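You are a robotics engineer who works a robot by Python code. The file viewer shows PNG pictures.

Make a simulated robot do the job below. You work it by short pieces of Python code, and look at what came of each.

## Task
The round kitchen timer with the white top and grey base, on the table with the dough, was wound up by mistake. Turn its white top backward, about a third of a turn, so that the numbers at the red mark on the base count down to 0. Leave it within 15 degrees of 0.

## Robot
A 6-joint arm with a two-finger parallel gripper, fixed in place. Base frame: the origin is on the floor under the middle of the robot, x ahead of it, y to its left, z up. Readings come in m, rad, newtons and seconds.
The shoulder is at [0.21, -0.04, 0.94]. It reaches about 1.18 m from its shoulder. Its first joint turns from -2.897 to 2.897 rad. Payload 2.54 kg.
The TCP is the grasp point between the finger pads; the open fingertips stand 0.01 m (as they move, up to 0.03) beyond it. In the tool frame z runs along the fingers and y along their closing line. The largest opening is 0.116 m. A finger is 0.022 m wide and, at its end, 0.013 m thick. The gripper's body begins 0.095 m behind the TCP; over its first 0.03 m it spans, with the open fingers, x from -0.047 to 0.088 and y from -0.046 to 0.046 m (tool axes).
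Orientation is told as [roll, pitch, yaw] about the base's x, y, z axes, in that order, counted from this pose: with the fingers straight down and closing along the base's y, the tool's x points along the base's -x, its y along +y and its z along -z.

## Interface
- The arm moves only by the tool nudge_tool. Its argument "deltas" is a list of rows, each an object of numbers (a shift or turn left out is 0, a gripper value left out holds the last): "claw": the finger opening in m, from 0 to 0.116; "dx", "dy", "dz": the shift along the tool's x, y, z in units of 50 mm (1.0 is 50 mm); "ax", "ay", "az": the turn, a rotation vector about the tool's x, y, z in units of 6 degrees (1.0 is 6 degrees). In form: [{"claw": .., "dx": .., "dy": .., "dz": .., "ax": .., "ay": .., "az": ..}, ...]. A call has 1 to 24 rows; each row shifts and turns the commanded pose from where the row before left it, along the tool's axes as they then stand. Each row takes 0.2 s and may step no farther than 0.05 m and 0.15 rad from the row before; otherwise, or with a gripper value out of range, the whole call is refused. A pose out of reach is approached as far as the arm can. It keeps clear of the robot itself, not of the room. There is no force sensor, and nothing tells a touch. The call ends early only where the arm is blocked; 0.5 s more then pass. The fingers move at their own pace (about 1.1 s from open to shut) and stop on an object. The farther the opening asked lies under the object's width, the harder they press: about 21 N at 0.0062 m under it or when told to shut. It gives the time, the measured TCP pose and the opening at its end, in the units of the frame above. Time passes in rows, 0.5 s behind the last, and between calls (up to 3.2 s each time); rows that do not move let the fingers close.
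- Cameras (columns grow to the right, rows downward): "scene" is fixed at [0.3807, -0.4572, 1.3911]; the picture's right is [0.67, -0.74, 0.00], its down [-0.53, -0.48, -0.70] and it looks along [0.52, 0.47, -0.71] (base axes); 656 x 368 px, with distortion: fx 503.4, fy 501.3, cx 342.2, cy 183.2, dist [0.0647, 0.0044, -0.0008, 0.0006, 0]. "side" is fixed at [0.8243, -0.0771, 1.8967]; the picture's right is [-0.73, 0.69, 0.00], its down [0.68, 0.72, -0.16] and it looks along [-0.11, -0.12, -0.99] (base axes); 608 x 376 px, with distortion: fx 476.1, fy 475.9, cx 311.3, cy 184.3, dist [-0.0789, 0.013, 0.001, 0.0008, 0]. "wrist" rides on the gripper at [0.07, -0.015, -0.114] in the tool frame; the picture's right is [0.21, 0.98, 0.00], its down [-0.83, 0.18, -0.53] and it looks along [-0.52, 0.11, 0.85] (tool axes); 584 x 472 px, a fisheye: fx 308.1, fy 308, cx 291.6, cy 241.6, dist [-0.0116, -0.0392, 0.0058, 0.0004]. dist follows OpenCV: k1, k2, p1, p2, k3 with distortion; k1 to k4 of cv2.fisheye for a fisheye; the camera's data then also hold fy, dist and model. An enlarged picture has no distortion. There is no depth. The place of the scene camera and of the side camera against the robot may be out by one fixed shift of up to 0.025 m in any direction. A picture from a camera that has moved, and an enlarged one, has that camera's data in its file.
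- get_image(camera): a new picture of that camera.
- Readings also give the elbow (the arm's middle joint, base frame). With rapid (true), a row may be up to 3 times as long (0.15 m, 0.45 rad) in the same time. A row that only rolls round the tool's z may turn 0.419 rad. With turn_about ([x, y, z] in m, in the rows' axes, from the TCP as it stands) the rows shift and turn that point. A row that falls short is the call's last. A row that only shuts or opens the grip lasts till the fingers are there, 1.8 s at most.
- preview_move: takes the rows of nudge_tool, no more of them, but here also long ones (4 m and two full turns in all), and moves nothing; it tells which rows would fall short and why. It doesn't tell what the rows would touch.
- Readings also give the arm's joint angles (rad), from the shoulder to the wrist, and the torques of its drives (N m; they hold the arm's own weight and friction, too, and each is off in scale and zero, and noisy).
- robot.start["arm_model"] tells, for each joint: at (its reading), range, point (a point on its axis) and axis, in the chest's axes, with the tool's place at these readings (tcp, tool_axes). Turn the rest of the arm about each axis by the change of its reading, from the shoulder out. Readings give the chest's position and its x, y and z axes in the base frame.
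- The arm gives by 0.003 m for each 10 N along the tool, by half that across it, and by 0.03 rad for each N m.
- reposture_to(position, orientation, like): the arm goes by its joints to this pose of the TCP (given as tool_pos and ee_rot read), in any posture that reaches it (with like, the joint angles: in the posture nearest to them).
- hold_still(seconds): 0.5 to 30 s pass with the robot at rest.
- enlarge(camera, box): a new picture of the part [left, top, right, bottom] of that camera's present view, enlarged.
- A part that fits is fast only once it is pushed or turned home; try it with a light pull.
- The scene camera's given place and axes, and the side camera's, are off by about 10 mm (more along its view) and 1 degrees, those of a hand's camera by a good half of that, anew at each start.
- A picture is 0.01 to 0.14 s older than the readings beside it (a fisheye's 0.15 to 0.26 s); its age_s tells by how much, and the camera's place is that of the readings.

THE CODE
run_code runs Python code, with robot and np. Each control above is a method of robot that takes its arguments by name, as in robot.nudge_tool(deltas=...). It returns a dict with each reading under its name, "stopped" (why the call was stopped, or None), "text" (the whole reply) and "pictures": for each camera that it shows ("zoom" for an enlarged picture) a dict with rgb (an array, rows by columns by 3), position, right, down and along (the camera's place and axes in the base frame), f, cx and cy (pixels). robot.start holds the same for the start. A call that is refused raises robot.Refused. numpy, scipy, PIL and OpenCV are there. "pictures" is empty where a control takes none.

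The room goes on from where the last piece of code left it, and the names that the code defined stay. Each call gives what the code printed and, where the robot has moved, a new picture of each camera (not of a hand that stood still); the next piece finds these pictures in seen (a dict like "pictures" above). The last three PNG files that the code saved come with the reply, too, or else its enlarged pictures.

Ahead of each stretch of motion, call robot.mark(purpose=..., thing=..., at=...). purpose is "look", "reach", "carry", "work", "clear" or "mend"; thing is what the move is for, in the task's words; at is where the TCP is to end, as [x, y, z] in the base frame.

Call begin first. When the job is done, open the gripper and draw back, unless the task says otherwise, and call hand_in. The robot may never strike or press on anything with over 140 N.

Request:
begin()

```text
The code runs in /workdir/runs/start0.
clock: 0.0
tool_pos: [0.4947, -0.2419, 0.982]
ee_rot: [-0.001, 0.001, 0.0]
finger_gap: 0.1161
joint angles: [0.613, -0.274, 0.0, 1.936, 0.0, 1.571, -0.613]
joint torques: [-0.04, -7.62, 0.42, -16.2, -0.07, 0.02, -0.02]
elbow: [0.113, 0.0277, 1.3707]
chest position: [0.211, -0.0004, 0.9392]
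chest axes: [[1.0, 0.0, -0.0005], [0.0, 1.0, 0.0005], [0.0005, -0.0005, 1.0]]
at 0 s; pictures: scene, wrist, side
```

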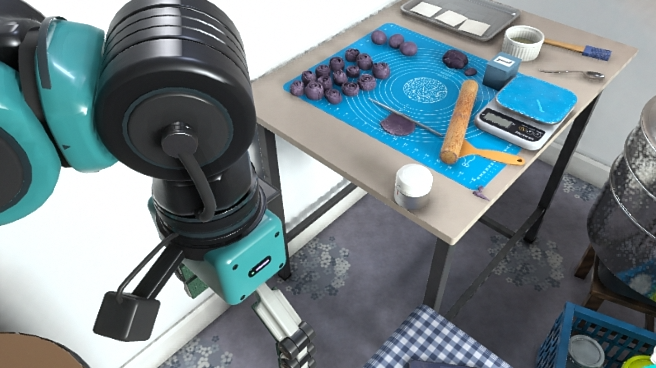

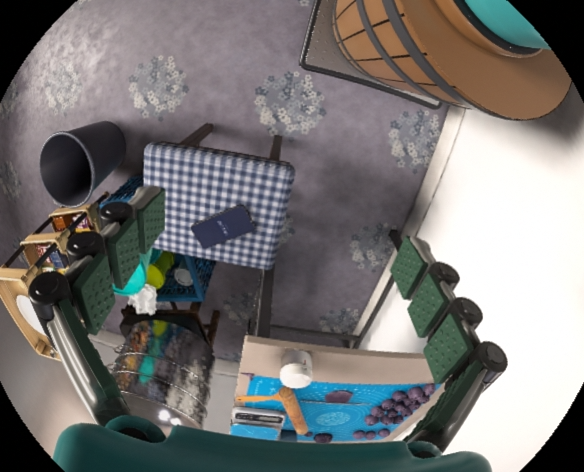

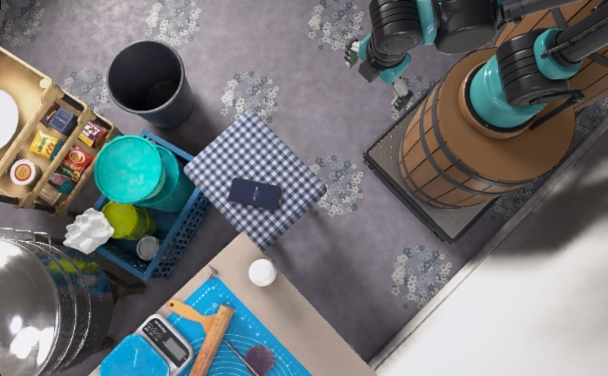

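```python
import json
print(robot.start.keys())
print(robot.start['arm_model'])
for k,p in robot.start['pictures'].items():
    print(k,{a:b for a,b in p.items() if a!='rgb'})
from PIL import Image
Z={}
for cam,box in [('scene',[380,150,450,220]),('side',[232,242,292,302]),('wrist',[266,338,326,398])]:
    r=robot.enlarge(camera=cam,box=box)
    p=r['pictures']['zoom']; Z[cam]=p
    print(cam,p['rgb'].shape,{a:b for a,b in p.items() if a!='rgb'})
    Image.fromarray(p['rgb']).save(f'z_{cam}.png')
```

```text
dict_keys(['stopped', 'text', 'clock', 'tool_pos', 'ee_rot', 'finger_gap', 'joint angles', 'joint torques', 'elbow', 'chest position', 'chest axes', 'pictures', 'arm_model'])
{'at': [0.61313, -0.27349, 0.0, 1.93574, -0.00052, 1.57045, -0.61279], 'range': [[-2.86234, 2.86234], [-0.90757, 1.46608], [0.0, 0.0], [0.48869, 2.9147], [-2.86234, 2.86234], [-2.00713, 2.00713], [-3.00197, 3.00197]], 'point': [[-0.0004, -0.0396, -0.1592], [-0.0005, -0.0395, 0.0008], [-0.0301, -0.0187, 0.1294], [-0.0991, 0.0299, 0.4294], [0.2026, -0.1824, 0.2888], [0.2844, -0.2399, 0.2889], [0.2844, -0.24, 0.2239]], 'axis': [[0.0005, -0.0005, -1.0], [0.0, 0.0, 0.0], [0.0, 0.0, 0.0], [0.0, 0.0, 0.0], [0.8179, -0.5754, 0.0007], [0.5754, 0.8179, -0.0006], [0.0005, -0.0012, -1.0]], 'slides': [False, False, False, False, False, False, False], 'tcp': [0.2845, -0.2402, 0.0439], 'tool_axes': [[-1.0, 0.0002, -0.0005], [0.0002, 1.0, -0.0012], [0.0005, -0.0012, -1.0]]}
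scene {'position': array([ 0.3807, -0.4572,  1.3911]), 'right': array([ 0.6691, -0.7432,  0.    ]), 'down': array([-0.53  , -0.4771, -0.7011]), 'along': array([ 0.521 ,  0.4691, -0.7131]), 'f': 503.4, 'cx': 342.2, 'cy': 183.2, 'fy': 501.3, 'dist': array([ 0.0647,  0.0044, -0.0008,  0.0006,  0.    ]), 'model': 'radial', 'age_s': 0.027}
wrist {'position': array([ 0.4259, -0.2571,  1.0957]), 'right': array([-2.140e-01,  9.768e-01, -2.000e-04]), 'down': array([0.8262, 0.1811, 0.5335]), 'along': array([ 0.5212,  0.114 , -0.8458]), 'f': 308.1, 'cx': 291.6, 'cy': 241.6, 'fy': 308.0, 'dist': array([-0.0116, -0.0392,  0.0058,  0.0004]), 'model': 'fisheye', 'age_s': 0.18}
side {'position': array([ 0.8243, -0.0771,  1.8967]), 'right': array([-0.7286,  0.685 ,  0.    ]), 'down': array([ 0.6759,  0.7189, -0.1623]), 'along': array([-0.1112, -0.1182, -0.9867]), 'f': 476.1, 'cx': 311.3, 'cy': 184.3, 'fy': 475.9, 'dist': array([-0.0789,  0.013 ,  0.001 ,  0.0008,  0.    ]), 'model': 'radial', 'age_s': 0.023}
scene (373, 656, 3) {'position': array([ 0.3807, -0.4572,  1.3911]), 'right': array([ 0.6691, -0.7432,  0.    ]), 'down': array([-0.53  , -0.4771, -0.7011]), 'along': array([ 0.521 ,  0.4691, -0.7131]), 'f': 2670.9, 'cx': -57.3, 'cy': 176.8, 'age_s': 0.027}
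side (378, 608, 3) {'position': array([ 0.8243, -0.0771,  1.8967]), 'right': array([-0.7286,  0.685 ,  0.    ]), 'down': array([ 0.6759,  0.7189, -0.1623]), 'along': array([-0.1112, -0.1182, -0.9867]), 'f': 2964.1, 'cx': 612.8, 'cy': -360.0, 'age_s': 0.023}
wrist (584, 584, 3) {'position': array([ 0.4259, -0.2571,  1.0957]), 'right': array([-2.140e-01,  9.768e-01, -2.000e-04]), 'down': array([0.8262, 0.1811, 0.5335]), 'along': array([ 0.5212,  0.114 , -0.8458]), 'f': 2178.6, 'cx': 257.3, 'cy': -674.2, 'age_s': 0.18}
at 0 s; pictures: z_scene.png, z_side.png, z_wrist.png
```

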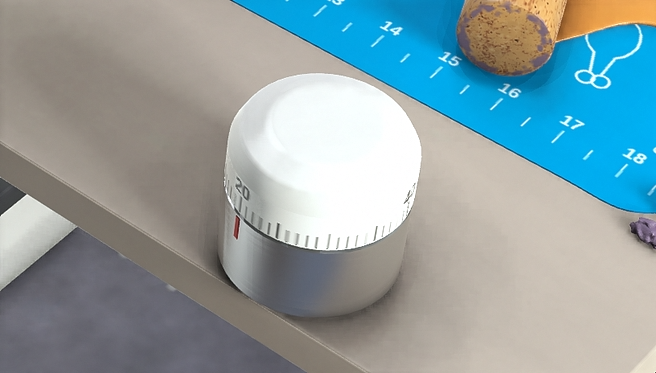

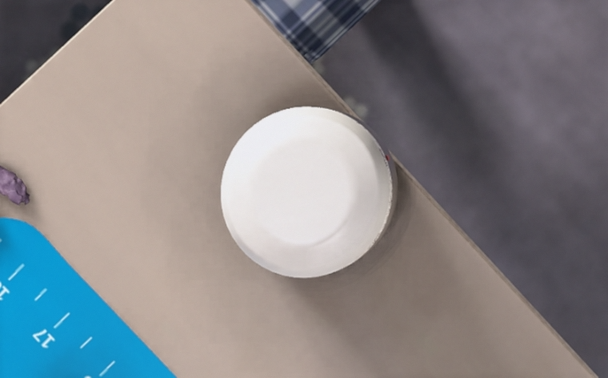

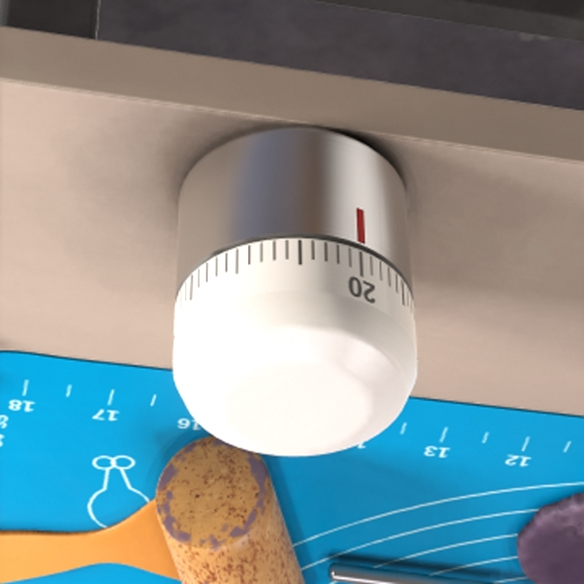

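```python
for cam,box in [('scene',[388,158,440,216]),('wrist',[274,345,318,391]),('side',[242,252,284,292])]:
    r=robot.enlarge(camera=cam,box=box)
    p=r['pictures']['zoom']; Z[cam+'2']=p
    print(cam,p['rgb'].shape,{a:b for a,b in p.items() if a!='rgb'})
    im=Image.fromarray(p['rgb']); im=im.resize((im.width*2,im.height*2),Image.LANCZOS); im.save(f'z_{cam}.png')
```

```text
scene (373, 656, 3) {'position': array([ 0.3807, -0.4572,  1.3911]), 'right': array([ 0.6691, -0.7432,  0.    ]), 'down': array([-0.53  , -0.4771, -0.7011]), 'along': array([ 0.521 ,  0.4691, -0.7131]), 'f': 3224.6, 'cx': -130.9, 'cy': 162.0, 'age_s': 0.027}
wrist (584, 584, 3) {'position': array([ 0.4259, -0.2571,  1.0957]), 'right': array([-2.140e-01,  9.768e-01, -2.000e-04]), 'down': array([0.8262, 0.1811, 0.5335]), 'along': array([ 0.5212,  0.114 , -0.8458]), 'f': 2178.6, 'cx': 257.7, 'cy': -667.9, 'age_s': 0.18}
side (378, 608, 3) {'position': array([ 0.8243, -0.0771,  1.8967]), 'right': array([-0.7286,  0.685 ,  0.    ]), 'down': array([ 0.6759,  0.7189, -0.1623]), 'along': array([-0.1112, -0.1182, -0.9867]), 'f': 4443.0, 'cx': 756.5, 'cy': -633.5, 'age_s': 0.023}
at 0 s; pictures: z_scene.png, z_wrist.png, z_side.png
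```

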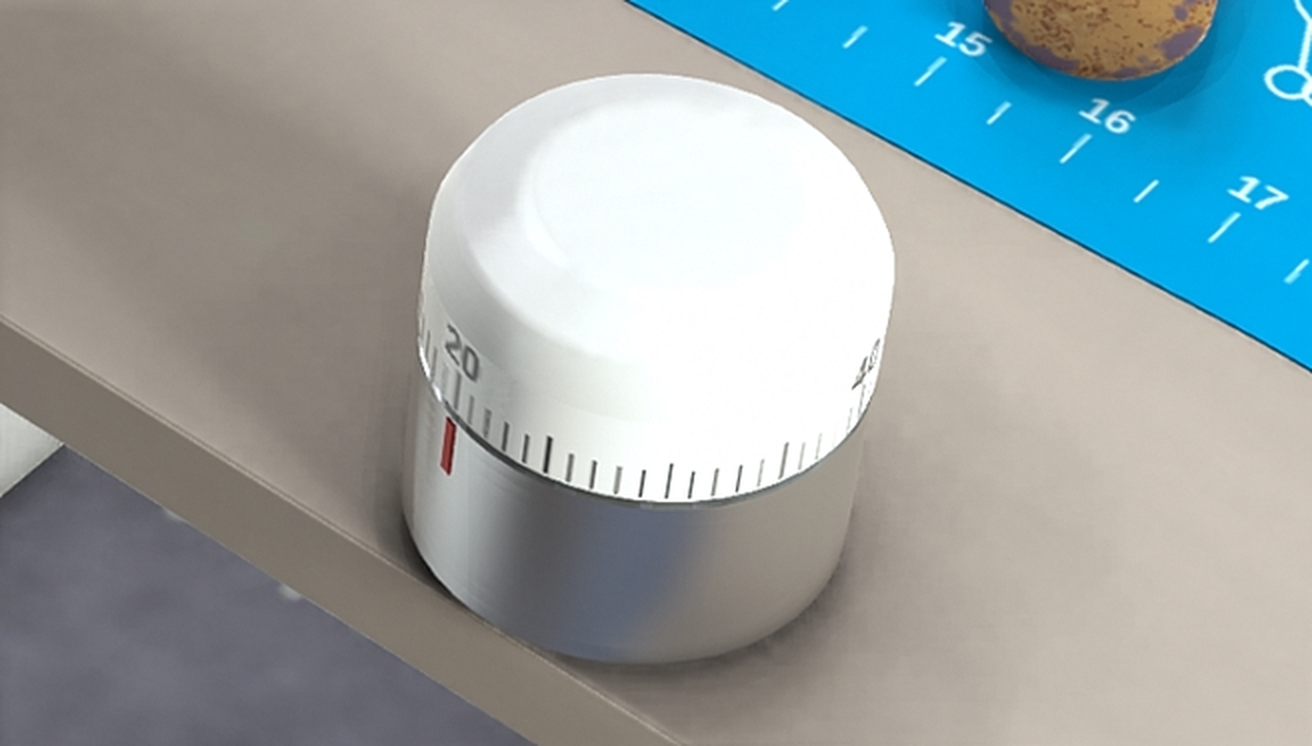

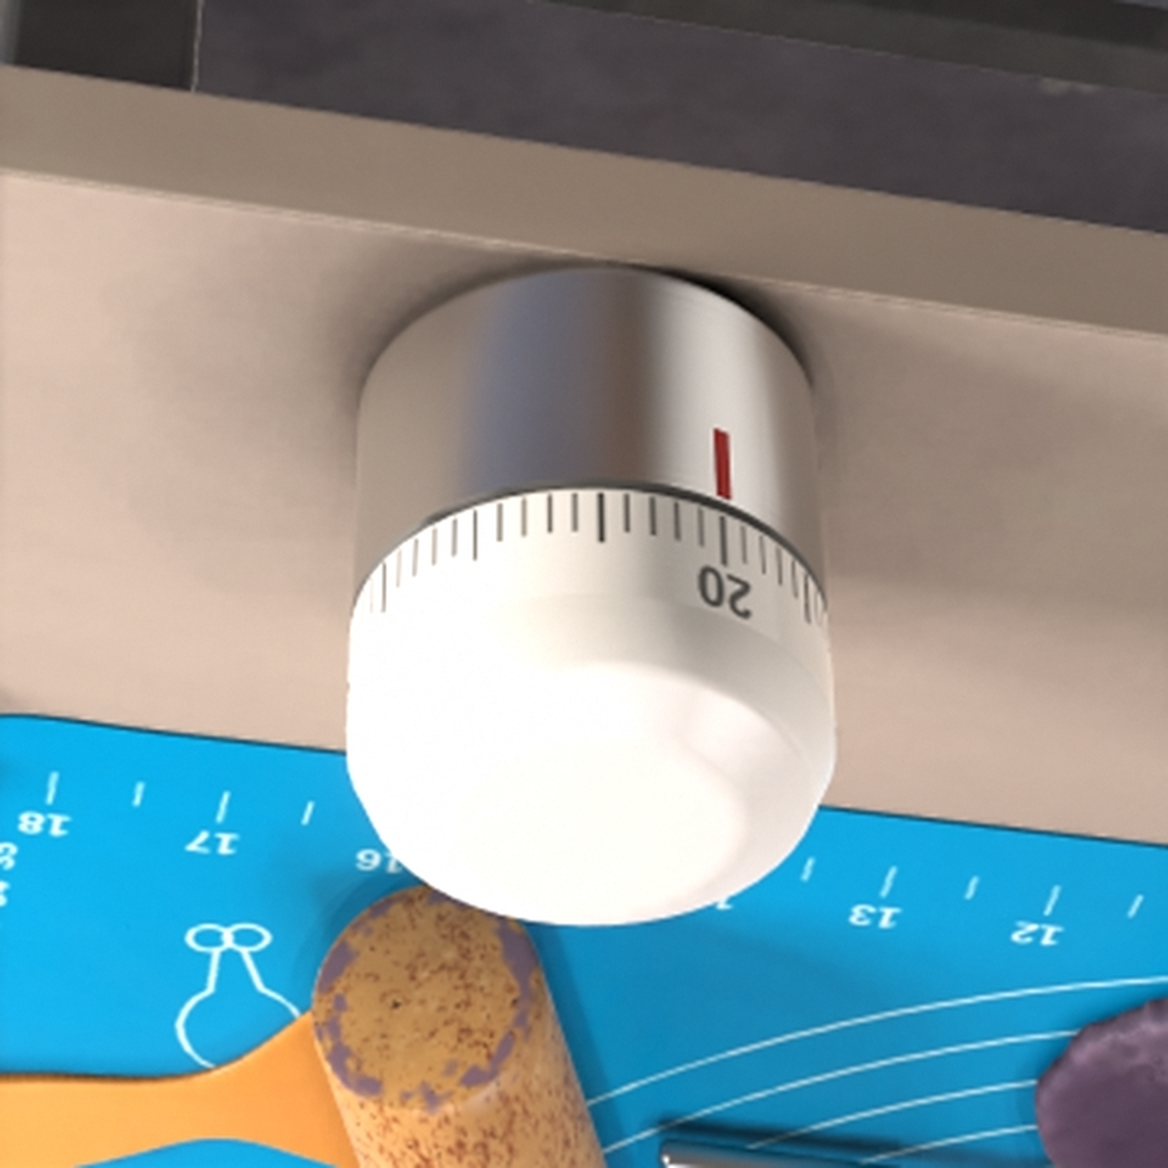

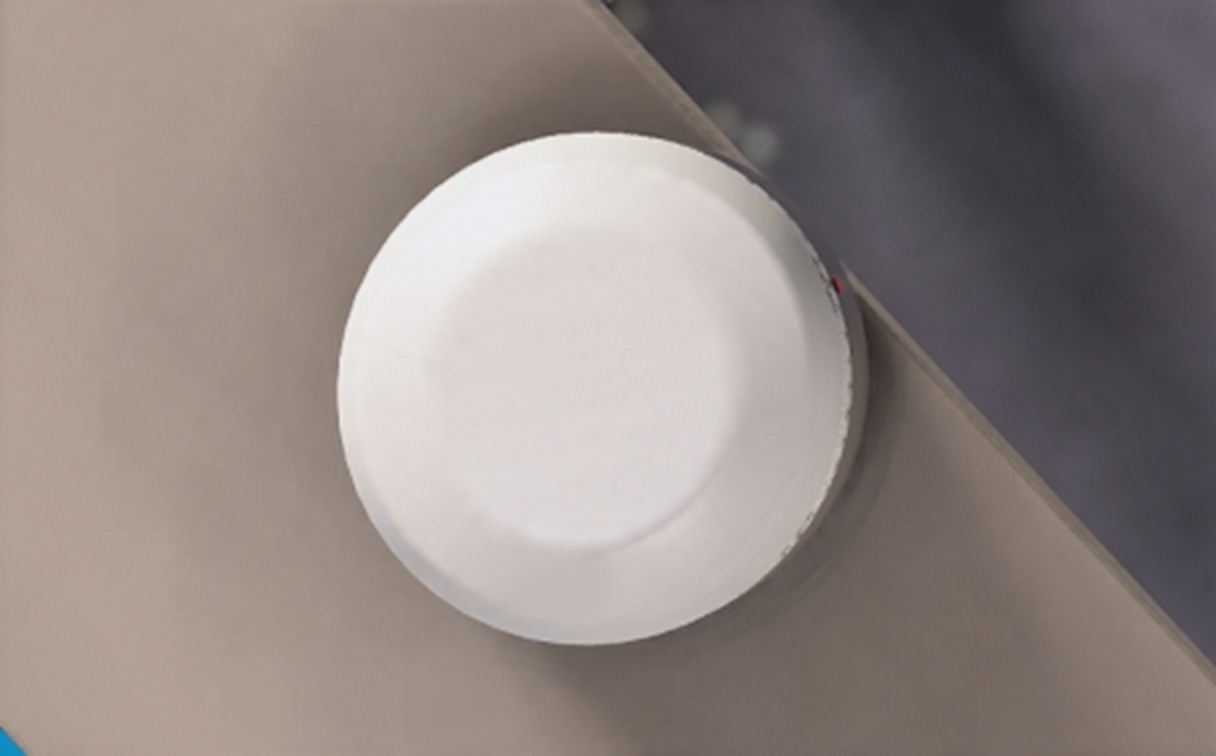

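```python
def ray(p,u,v):
    d=p['along']+p['right']*(u-p['cx'])/p['f']+p['down']*(v-p['cy'])/p['f']
    return np.array(p['position']),d/np.linalg.norm(d)
def proj(p,X):
    d=np.atleast_2d(X)-p['position']
    z=d@p['along']
    return np.c_[p['cx']+p['f']*(d@p['right'])/z,p['cy']+p['f']*(d@p['down'])/z]
def tri(rs):
    A=np.zeros((3,3));b=np.zeros(3)
    for o,d in rs:
        M=np.eye(3)-np.outer(d,d);A+=M;b+=M@o
    X=np.linalg.solve(A,b)
    return X,[np.linalg.norm(np.cross(X-o,d)) for o,d in rs]
def h(u,v): return ((u+.5)/2-.5,(v+.5)/2-.5)
red=[ray(Z['scene2'],*h(448,447)),ray(Z['wrist2'],*h(722,463)),ray(Z['side2'],*h(838,287))]
print(tri(red)); print(tri(red[:2]),tri(red[1:]),tri([red[0],red[2]]))
top=[ray(Z['scene2'],*h(668,190)),ray(Z['wrist2'],*h(597,825)),ray(Z['side2'],*h(585,387))]
print(tri(top)); print(tri(top[:2]),tri(top[1:]),tri([top[0],top[2]]))
```

```text
(array([ 0.89408428, -0.12684413,  0.75278923]), [np.float64(0.001860758902044842), np.float64(0.0014178911903840075), np.float64(0.0006963909791584132)])
(array([ 0.89161204, -0.12755445,  0.75487742]), [np.float64(0.0015421166963543616), np.float64(0.0015421166963543456)]) (array([ 0.89471536, -0.12761148,  0.75141527]), [np.float64(0.0002110025327943212), np.float64(0.0002110025327944029)]) (array([ 0.89380784, -0.12641265,  0.7543299 ]), [np.float64(0.0010908615514825923), np.float64(0.0010908615514827644)])
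(array([ 0.92326075, -0.13737915,  0.7858363 ]), [np.float64(0.0023681341314733917), np.float64(0.001932039503295409), np.float64(0.0009054324184867774)])
(array([ 0.92613934, -0.13577857,  0.78334683]), [np.float64(0.002012001565037371), np.float64(0.002012001565037198)]) (array([ 0.92350922, -0.1381699 ,  0.78367194]), [np.float64(0.00023658493805696647), np.float64(0.00023658493805697945)]) (array([ 0.92258011, -0.13742147,  0.78945909]), [np.float64(0.0008102435370542965), np.float64(0.0008102435370545444)])
at 0 s; pictures: none, as the robot has not moved
```

```python
from scipy.optimize import least_squares
import cv2
def H(pts): return np.array([h(*q) for q in pts])
th=np.linspace(0,2*np.pi,1441)
def circ(c,r,z): return np.c_[c[0]+r*np.cos(th),c[1]+r*np.sin(th),np.full_like(th,z)]
def dcirc(p,pts,c,r,z):
    P=proj(p,circ(c,r,z)); return np.array([np.min(np.linalg.norm(P-q,axis=1)) for q in pts])
# wrist: seam, bottom, silhouettes
w=Z['wrist2']; s=Z['scene2']; sd=Z['side2']
w_seam=H([(385,556),(430,521),(500,497),(600,485),(680,494),(740,516),(790,556),(820,598)])
s_seam=H([(422,367),(450,410),(500,449),(560,480),(620,497),(680,503),(740,497),(800,477),(845,441)])
def sil(p,pts,c):
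    out=[]
    for q in pts:
        o,d=ray(p,*q); n=np.array([-d[1],d[0]]);n/=np.linalg.norm(n)
        out.append((np.array(c)-o[:2])@n)
    return np.array(out)
w_l=H([(357,420),(353,560),(347,720)]); w_r=H([(818,420),(828,600),(835,740)])
s_l=H([(404,490),(414,380),(424,270)]); s_r=H([(851,510),(870,395),(892,290)])
c0=[0.9235,-0.138]
print(sil(w,w_l,c0),sil(w,w_r,c0),sil(s,s_l,c0),sil(s,s_r,c0))
for nm,p,seam,l,r in [('w',w,w_seam,w_l,w_r),('s',s,s_seam,s_l,s_r)]:
  for R in [0.031,0.032,0.033]:
    f=lambda x: np.r_[dcirc(p,seam,x[:2],R,x[2]),(abs(sil(p,l,x[:2]))-R)*3500,(abs(sil(p,r,x[:2]))-R)*3500]
    o=least_squares(f,[.9235,-.138,.757],x_scale=.001,diff_step=1e-4); print(nm,R,o.x,np.round(o.fun,1))
# side: outline
sp=H([(338,388),(595,131),(590,645),(850,390),(412,208),(412,570),(775,205),(775,567)])
for z in [0.76,0.77,0.78]:
    P=[]
    for q in sp:
        o,d=ray(sd,*q); P.append(o+d*(z-o[2])/d[2])
    P=np.array(P)
    o=least_squares(lambda x:np.linalg.norm(P[:,:2]-x[:2],axis=1)-x[2],[.92,-.13,.03]);print(z,o.x,o.fun.round(4))
```

```text
[0.03124631 0.03112016 0.03116424] [-0.03053724 -0.03027685 -0.02999097] [-0.03239869 -0.03265157 -0.03289577] [0.0294427  0.02920818 0.02960637]
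w 0.031 [ 0.92908947 -0.13726834  0.75425691] [ 0.2  0.8  0.4  0.2  0.9  0.5  1.9  1.2  0.  -0.4 -0.3  1.6  0.7 -0.3]
w 0.032 [ 0.94565619 -0.13331297  0.74299539] [ 0.2  0.8  0.5  0.2  0.9  0.5  1.9  1.2  0.1 -0.4 -0.2  1.7  0.8 -0.3]
w 0.033 [ 0.96221902 -0.129348    0.73172303] [ 0.2  0.7  0.5  0.2  0.8  0.5  2.   1.2  0.3 -0.2 -0.1  1.8  0.8 -0.3]
s 0.031 [ 0.92137917 -0.13740726  0.76229859] [ 2.8  0.9  1.8  1.8  1.2  0.2  0.7  1.9  1.2 -0.9 -0.   0.8 -0.2 -1.
  0.4]
s 0.032 [ 0.93728682 -0.1280008   0.74393317] [ 2.6  0.9  1.8  1.7  1.1  0.2  0.7  1.9  1.1 -1.3 -0.3  0.5 -0.5 -1.3
  0.1]
s 0.033 [ 0.95551519 -0.11723642  0.72267243] [ 2.7  0.9  1.8  1.8  1.2  0.3  0.7  1.9  1.1 -1.1 -0.1  0.8 -0.4 -1.2
  0.2]
0.76 [ 0.92484747 -0.13898485  0.03198888] [ 0.0002 -0.0002 -0.0002  0.0003  0.0002 -0.0001 -0.0001  0.0001]
0.77 [ 0.92396291 -0.13844042  0.03170746] [ 0.0002 -0.0002 -0.0002  0.0003  0.0002 -0.0001 -0.0001  0.0001]
0.78 [ 0.92307835 -0.13789599  0.03142604] [ 0.0002 -0.0002 -0.0002  0.0002  0.0002 -0.0001 -0.0001  0.0001]
at 0 s; pictures: none, as the robot has not moved
```

```python
cw=[0.9291,-0.1373]; R=0.031
def fitz(p,pts,c,r,z0):
    o=least_squares(lambda x:dcirc(p,pts,c,r,x[0]),[z0],x_scale=.001,diff_step=1e-4); return o.x,o.fun.round(1)
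print('bottom',fitz(w,H([(380,352),(460,298),(600,266),(720,290),(790,340)]),cw,R,0.722))
print('bottom s',fitz(s,H([(420,555),(480,615),(560,650),(660,661),(760,640),(830,575)]),[0.92138,-0.1374],R,0.722))
im=np.array(Image.fromarray(w['rgb']).resize((1168,1168),Image.LANCZOS))
for r,z,col in [(R,.7543,(255,0,0)),(R,.7693,(0,160,0)),(0.028,.777,(0,0,255)),(0.019,.7825,(255,0,255)),(R,.7225,(0,0,0))]:
    P=(proj(w,circ(cw,r,z))+.5)*2-.5
    for q in P[::12]: cv2.circle(im,(int(q[0]),int(q[1])),1,col,-1)
Image.fromarray(im).save('ov.png')
g=w['rgb'].astype(float); g=np.clip((g-200)/55,0,1)*255
Image.fromarray(g.astype(np.uint8)).resize((1168,1168),Image.LANCZOS).save('ov2.png')
```

```text
bottom (array([0.72169852]), array([0.9, 3.2, 0.5, 1.8, 2. ]))
bottom s (array([0.73023345]), array([1.6, 0.8, 0.5, 1.1, 0.4, 1.1]))
at 0 s; pictures: ov.png, ov2.png
```

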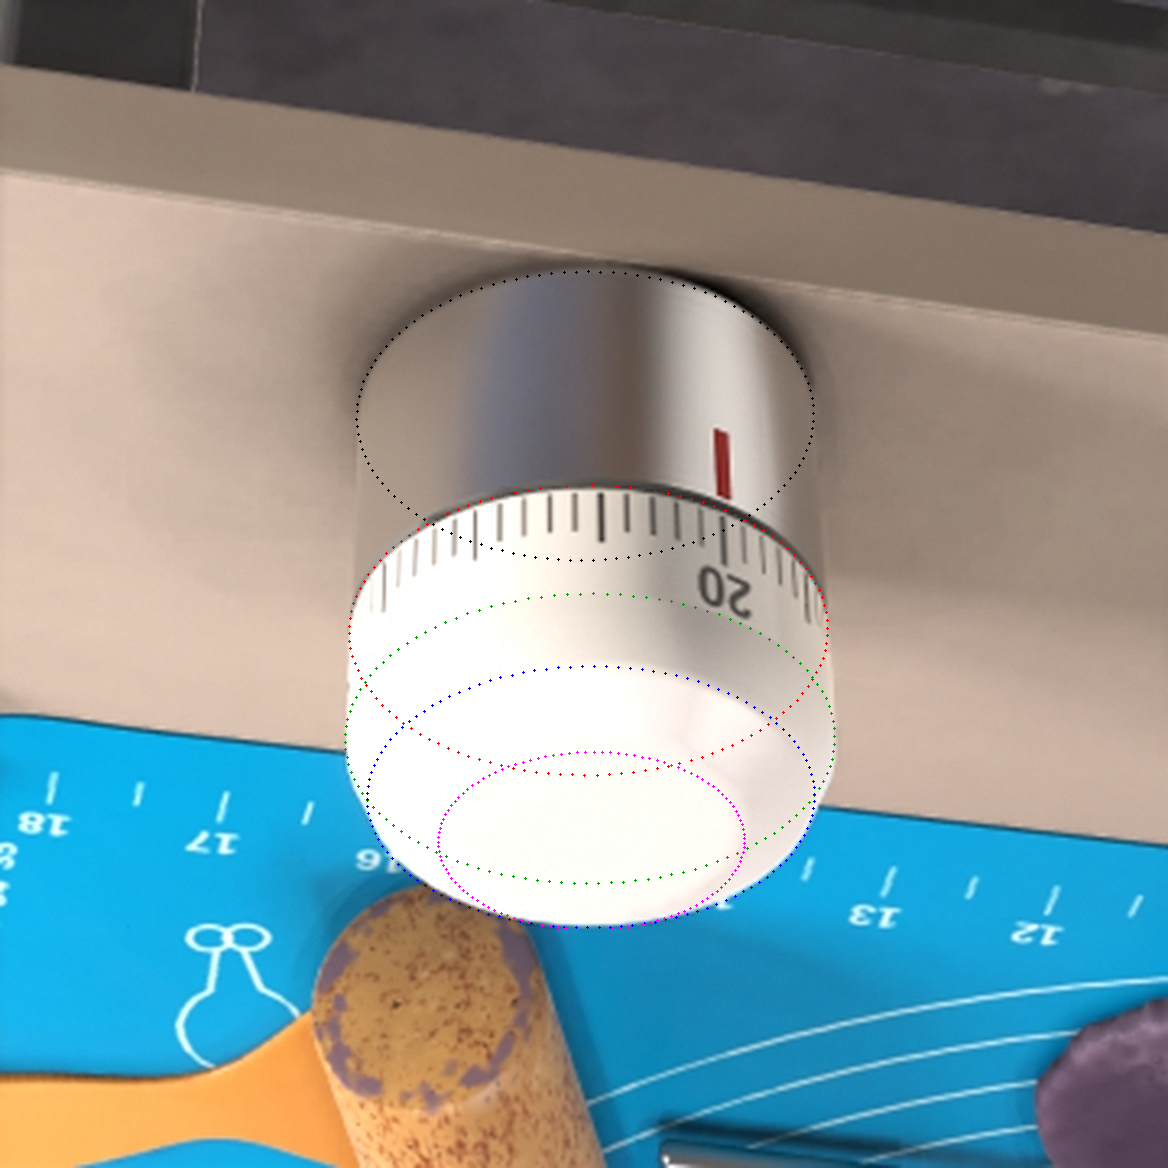

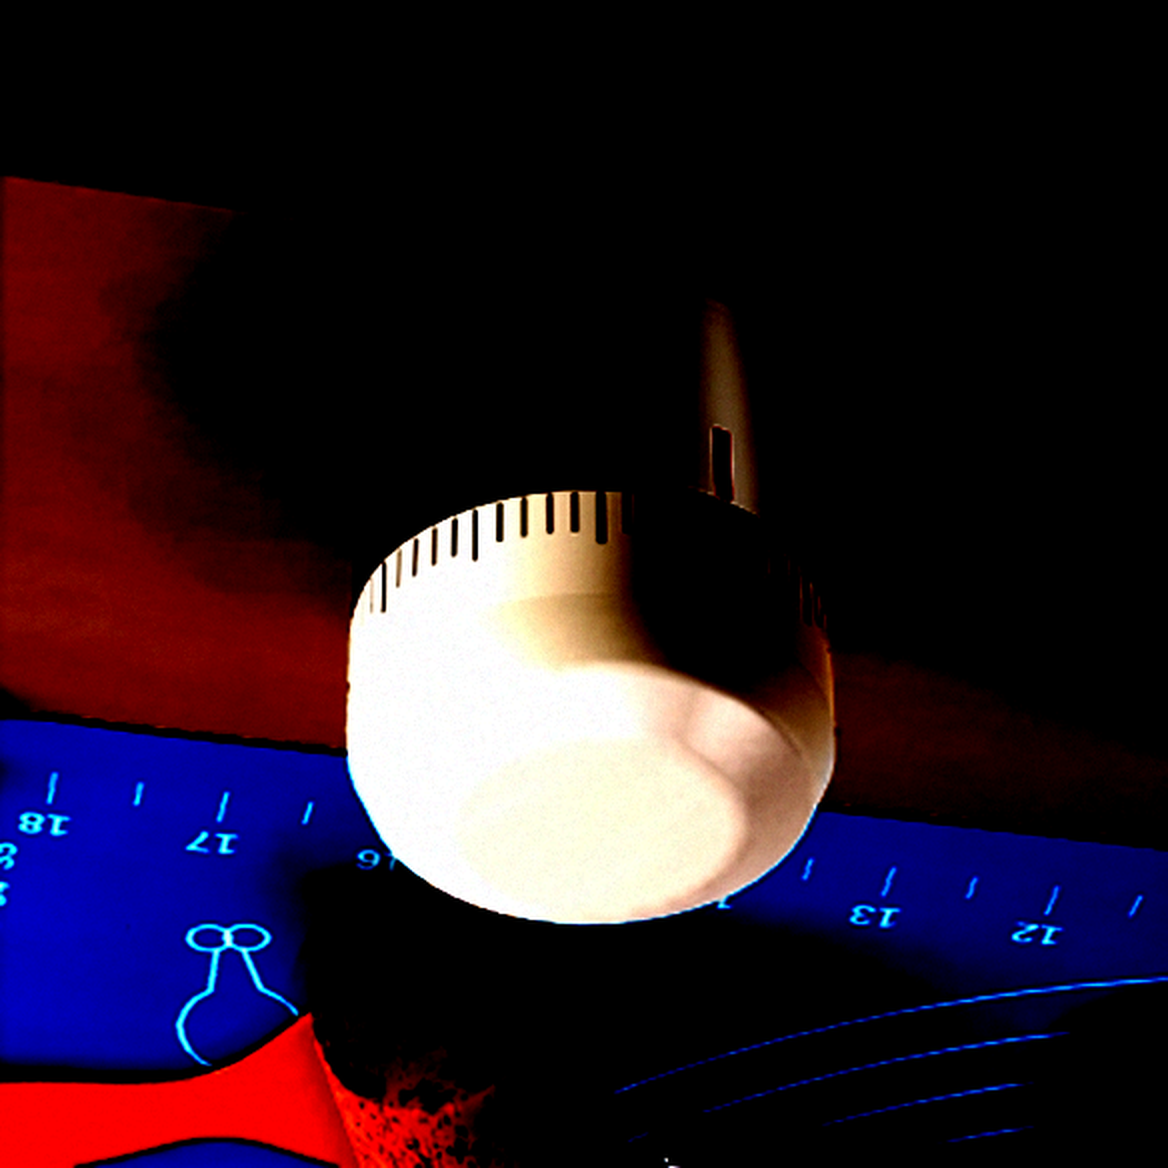

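```python
for cam,box,n in [('scene',[200,250,380,368],'a'),('side',[330,20,440,120],'b'),('wrist',[370,210,530,400],'c')]:
    r=robot.enlarge(camera=cam,box=box)
    p=r['pictures']['zoom']; Z[cam+'f']=p
    print(cam,p['rgb'].shape,{a:b for a,b in p.items() if a in('f','cx','cy')})
    im=Image.fromarray(p['rgb']); im=im.resize((im.width*2,im.height*2),Image.LANCZOS); im.save(f'z_{n}.png')
```

```text
scene (373, 656, 3) {'f': 1601.0, 'cx': 492.9, 'cy': -212.5}
side (378, 608, 3) {'f': 1752.6, 'cx': 28.9, 'cy': 614.7}
wrist (584, 584, 3) {'f': 615.7, 'cx': -161.1, 'cy': 85.8}
at 0 s; pictures: z_a.png, z_b.png, z_c.png
```

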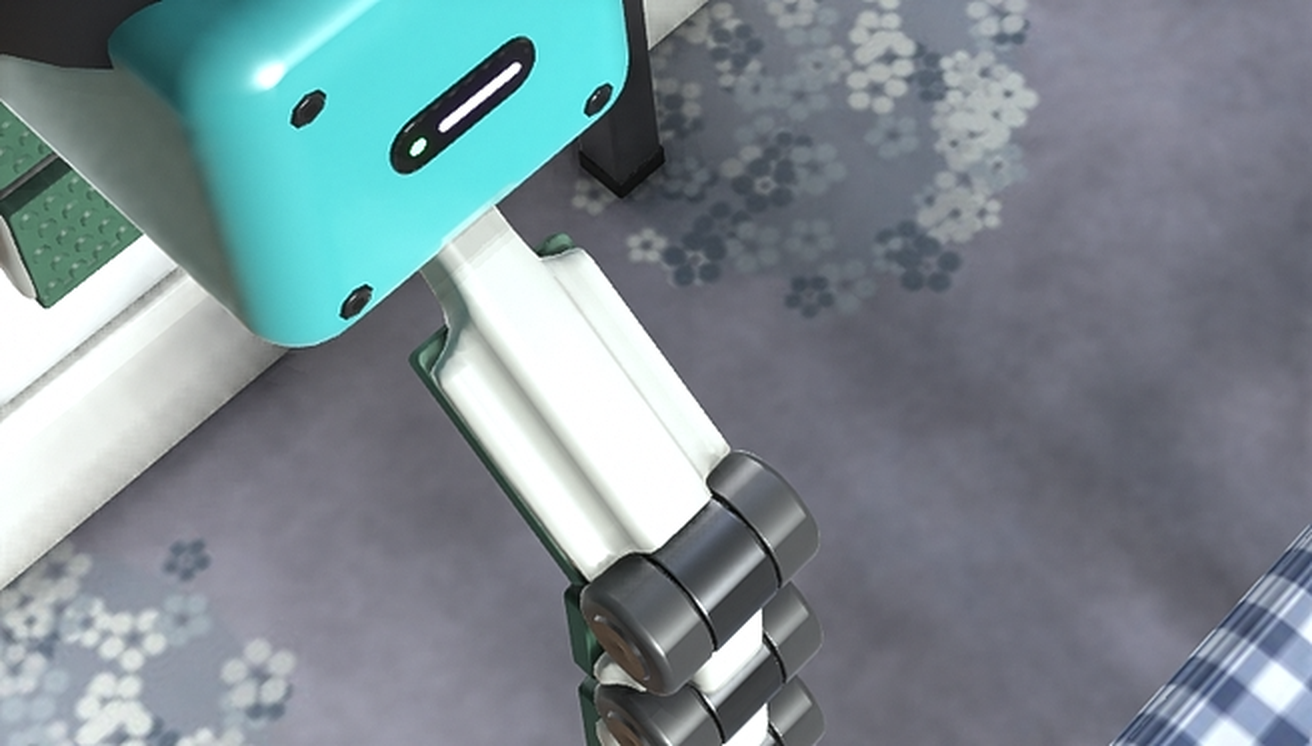

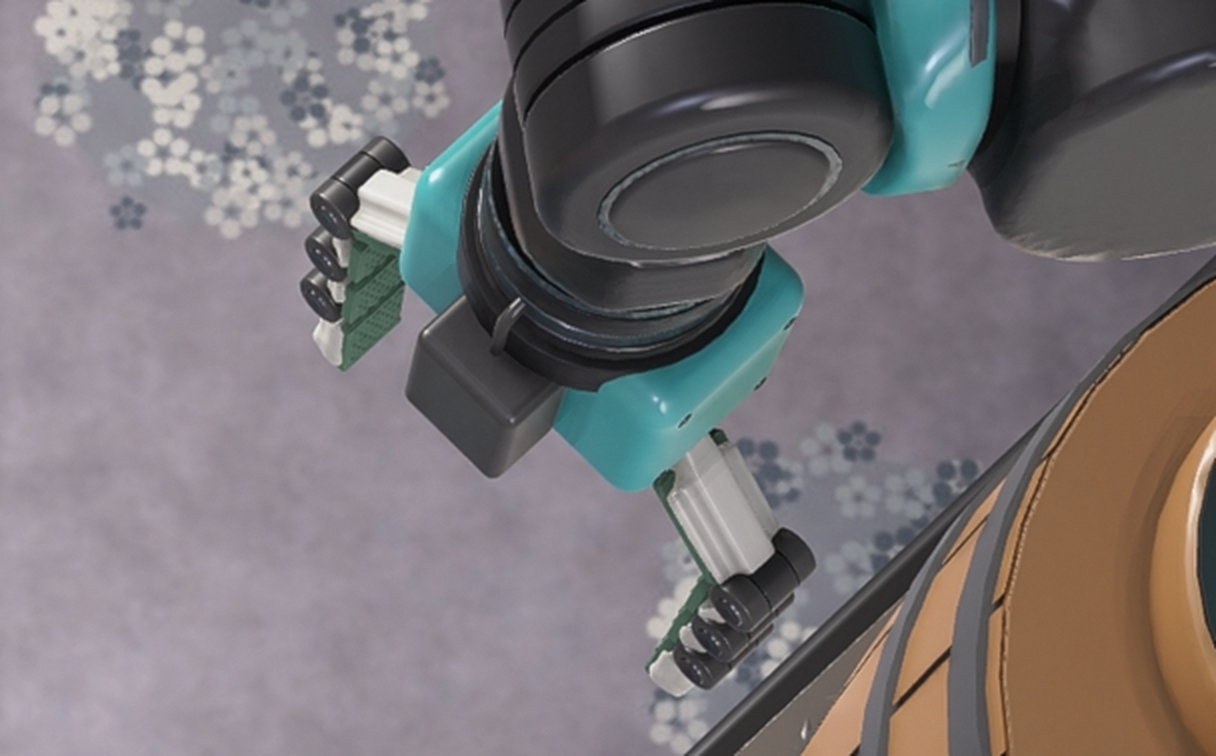

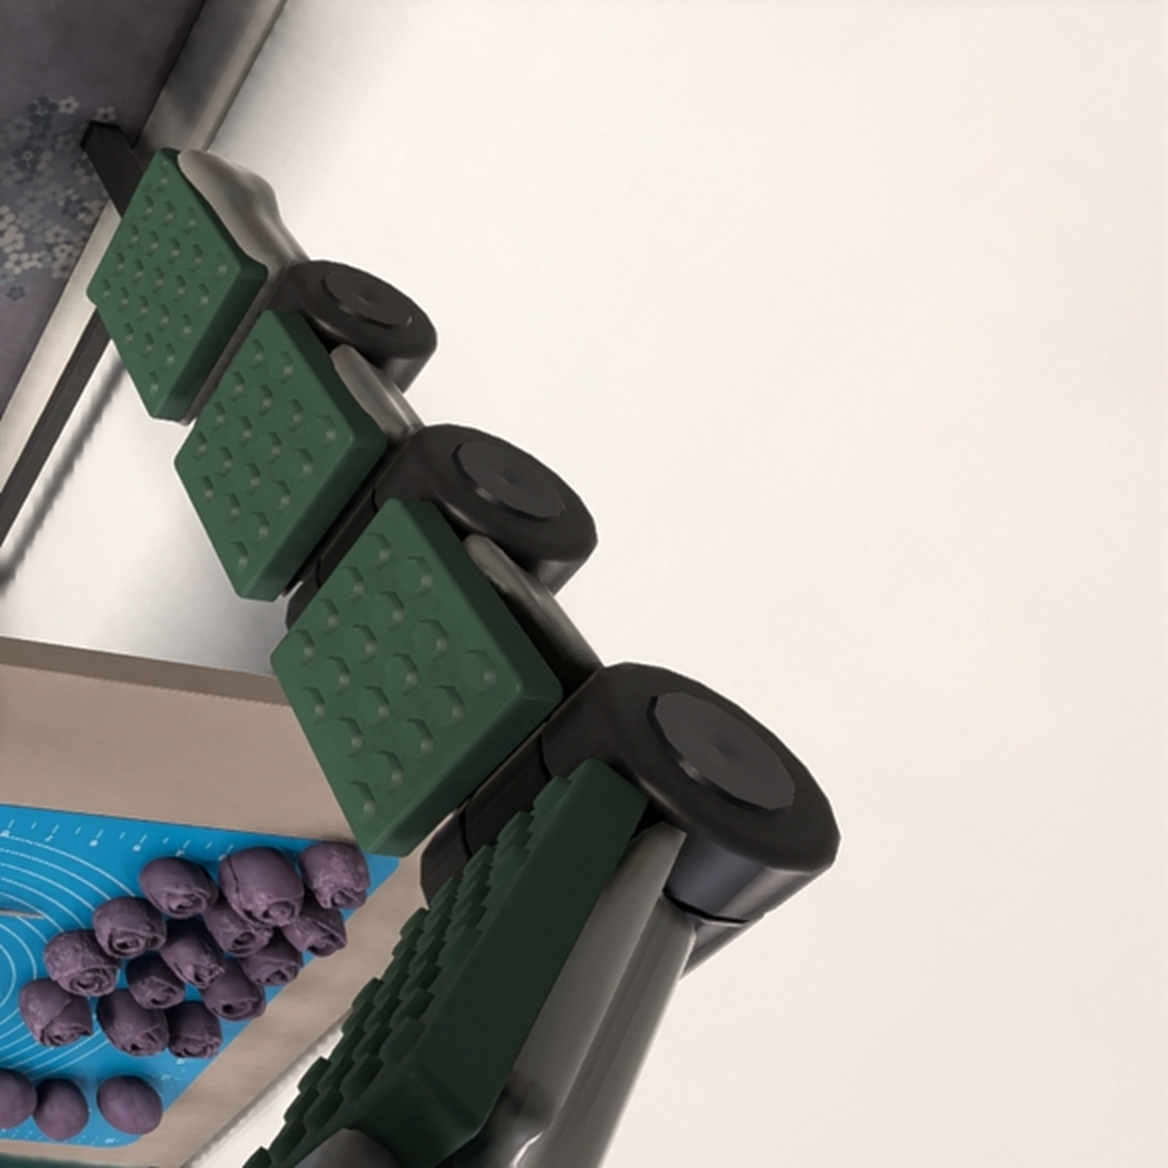

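```python
from scipy.spatial.transform import Rotation as Ro
R0=np.diag([-1.,1,-1])
def Rt(e): return Ro.from_euler('xyz',e).as_matrix()@R0
st=robot.start
T=np.array(st['tool_pos']);Rm=Rt(st['ee_rot'])
def intool(p,uv,y,T,Rm):
    o,d=ray(p,*uv); o=Rm.T@(o-T); d=Rm.T@d
    return o+d*(y-o[1])/d[1]
for q in [(161,150),(87,293),(245,262),(152,415),(262,315),(175,462),(245,597),(355,435),(388,502),(271,660),(372,853),(520,692)]:
    print(q,intool(Z['wristf'],h(*q),0.058,T,Rm).round(4))
print(Rm.T@(Z['wristf']['position']-T))

def rows_from(poses,p0,Rc,claws=None):
    rows=[]
    p=p0.copy()
    for i,(q,Rq) in enumerate(poses):
        d=Rc.T@(q-p)/0.05; a=Ro.from_matrix(Rc.T@Rq).as_rotvec()/np.radians(6)
        r=dict(dx=d[0],dy=d[1],dz=d[2],ax=a[0],ay=a[1],az=a[2])
        if claws is not None and claws[i] is not None: r['claw']=claws[i]
        rows.append({k:float(v) for k,v in r.items()}); p=q;Rc=Rq
    return rows
def yawR(deg): return Rt([0,0,np.radians(deg)])
goal=np.array([0.924,-0.138,0.87])
N=18
# smooth profile
v=np.minimum(1,np.minimum((np.arange(N)+1)/3,(N-np.arange(N))/3)); sfrac=np.cumsum(v)/v.sum()
poses=[]
for u in sfrac:
    q=T+(goal-T)*u; q[2]=T[2]+(goal[2]-T[2])*u**2
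    poses.append((q,yawR(-120*u)))
rows=rows_from(poses,T,Rm,[0.116+(0.08-0.116)*min(1,(i+1)/6) for i in range(N)])
print(max(np.linalg.norm([r['dx'],r['dy'],r['dz']]) for r in rows),max(abs(r['az']) for r in rows)*np.radians(6))
ex=[dict(dz=1.8),dict(az=-20)]
print(robot.preview_move(deltas=rows+ex)['text'])
```

```text
(161, 150) [0.0062 0.058  0.0131]
(87, 293) [-0.0165  0.058   0.0136]
(245, 262) [ 0.0075  0.058  -0.0113]
(152, 415) [-0.015   0.058  -0.0106]
(262, 315) [ 0.0057  0.058  -0.0178]
(175, 462) [-0.0149  0.058  -0.018 ]
(245, 597) [-0.014   0.058  -0.0363]
(355, 435) [ 0.0072  0.058  -0.036 ]
(388, 502) [ 0.0063  0.058  -0.0428]
(271, 660) [-0.0144  0.058  -0.0429]
(372, 853) [-0.0133  0.058  -0.061 ]
(520, 692) [ 0.0071  0.058  -0.0608]
[ 0.06891367 -0.01531362 -0.11361589]
0.60763720158496 0.13089969389957495
every row is in reach
at 0 s; pictures: scene, wrist, side
```

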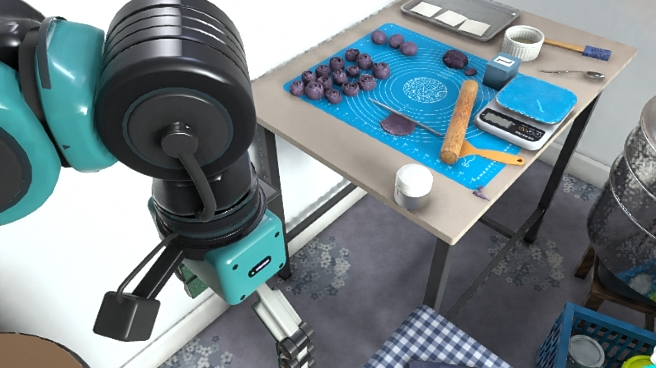

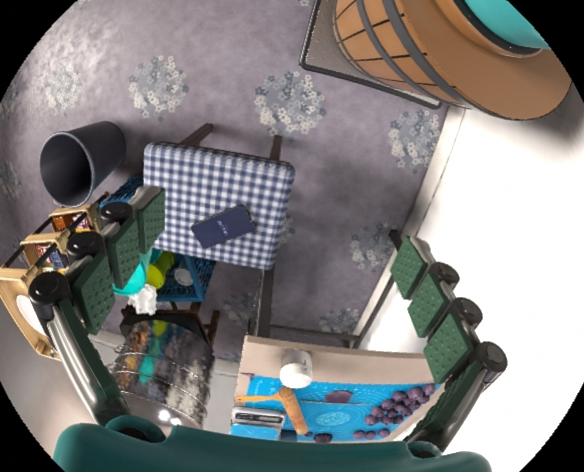

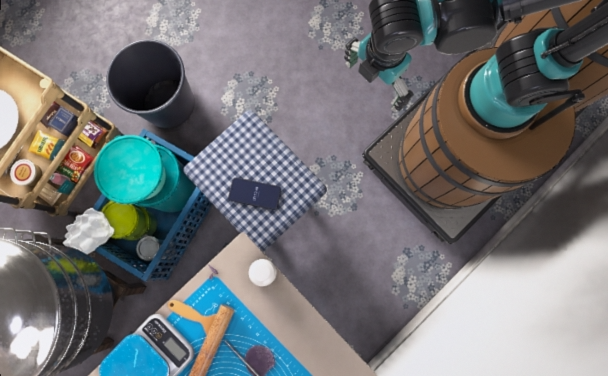

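```python
goal=np.array([0.924,-0.138,0.845])
N=17
v=np.minimum(1,np.minimum((np.arange(N)+1)/3,(N-np.arange(N))/3)); sfrac=np.cumsum(v)/v.sum()
poses=[]
for u in sfrac:
    q=T+(goal-T)*u; q[2]=T[2]+(goal[2]-T[2])*u**2.5
    poses.append((q,yawR(-120*u)))
rows=rows_from(poses,T,yawR(0),[0.116+(0.082-0.116)*min(1,(i+1)/6) for i in range(N)])
print(max(np.linalg.norm([r['dx'],r['dy'],r['dz']]) for r in rows),max(abs(r['az']) for r in rows)*np.radians(6))
robot.mark(purpose='reach',thing='white top of the kitchen timer',at=goal.tolist())
r1=robot.nudge_tool(deltas=rows); print(r1['text'])
```

```text
0.7063386494511779 0.13962634015954647
clock: 4.4
tool_pos: [0.9251, -0.1393, 0.8456]
ee_rot: [-0.005, 0.0, -2.095]
finger_gap: 0.0821
joint angles: [0.136, 0.674, 0.0, 2.087, 0.0, 1.574, 1.958]
joint torques: [-0.22, -34.18, 0.61, -15.14, 0.06, -0.05, -0.07]
elbow: [0.487, -0.0772, 1.2868]
joints allow a turn about the tool's z of: [1.047, -4.887]
chest position: [0.2114, -0.0004, 0.9391]
chest axes: [[1.0, 0.0001, -0.001], [-0.0001, 1.0, 0.0005], [0.001, -0.0005, 1.0]]
at 4 s; pictures: scene, wrist, side
```

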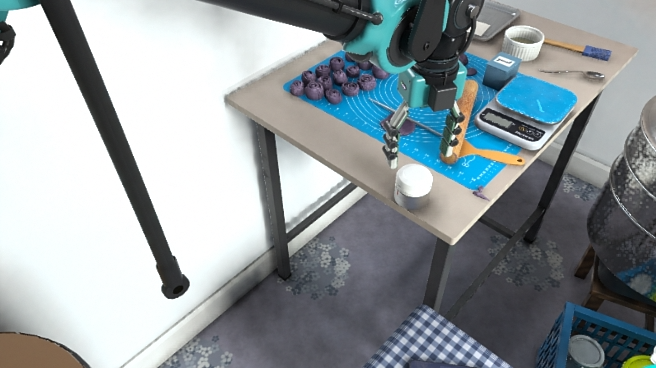

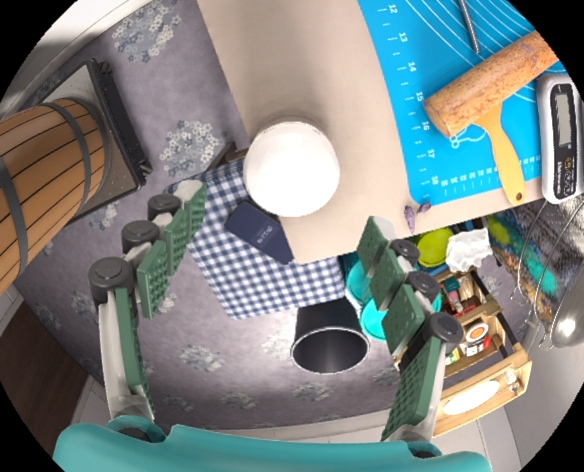

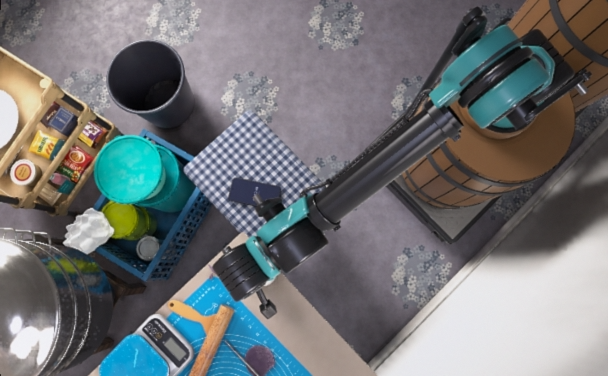

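```python
def zoom(cam,box,key,sc=2):
    r=robot.enlarge(camera=cam,box=box)
    p=r['pictures']['zoom']; Z[key]=p
    print(key,p['rgb'].shape,{a:b for a,b in p.items() if a in('f','cx','cy','position')})
    im=Image.fromarray(p['rgb']); im=im.resize((im.width*sc,im.height*sc),Image.LANCZOS); im.save(f'z_{key}.png')
    return p
zoom('wrist',[232,106,352,226],'w3')
zoom('wrist',[150,100,430,380],'w3f')
zoom('scene',[370,120,480,216],'s3')
```

```text
w3 (584, 584, 3) {'position': array([ 0.9468, -0.0696,  0.9597]), 'f': 1358.8, 'cx': 289.7, 'cy': 652.4}
w3f (584, 584, 3) {'position': array([ 0.9468, -0.0696,  0.9597]), 'f': 541.7, 'cx': 295.8, 'cy': 295.8}
s3 (373, 656, 3) {'position': array([ 0.3807, -0.4572,  1.3911]), 'f': 1950.7, 'cx': 8.5, 'cy': 245.3}
at 4 s; pictures: z_w3.png, z_w3f.png, z_s3.png
```

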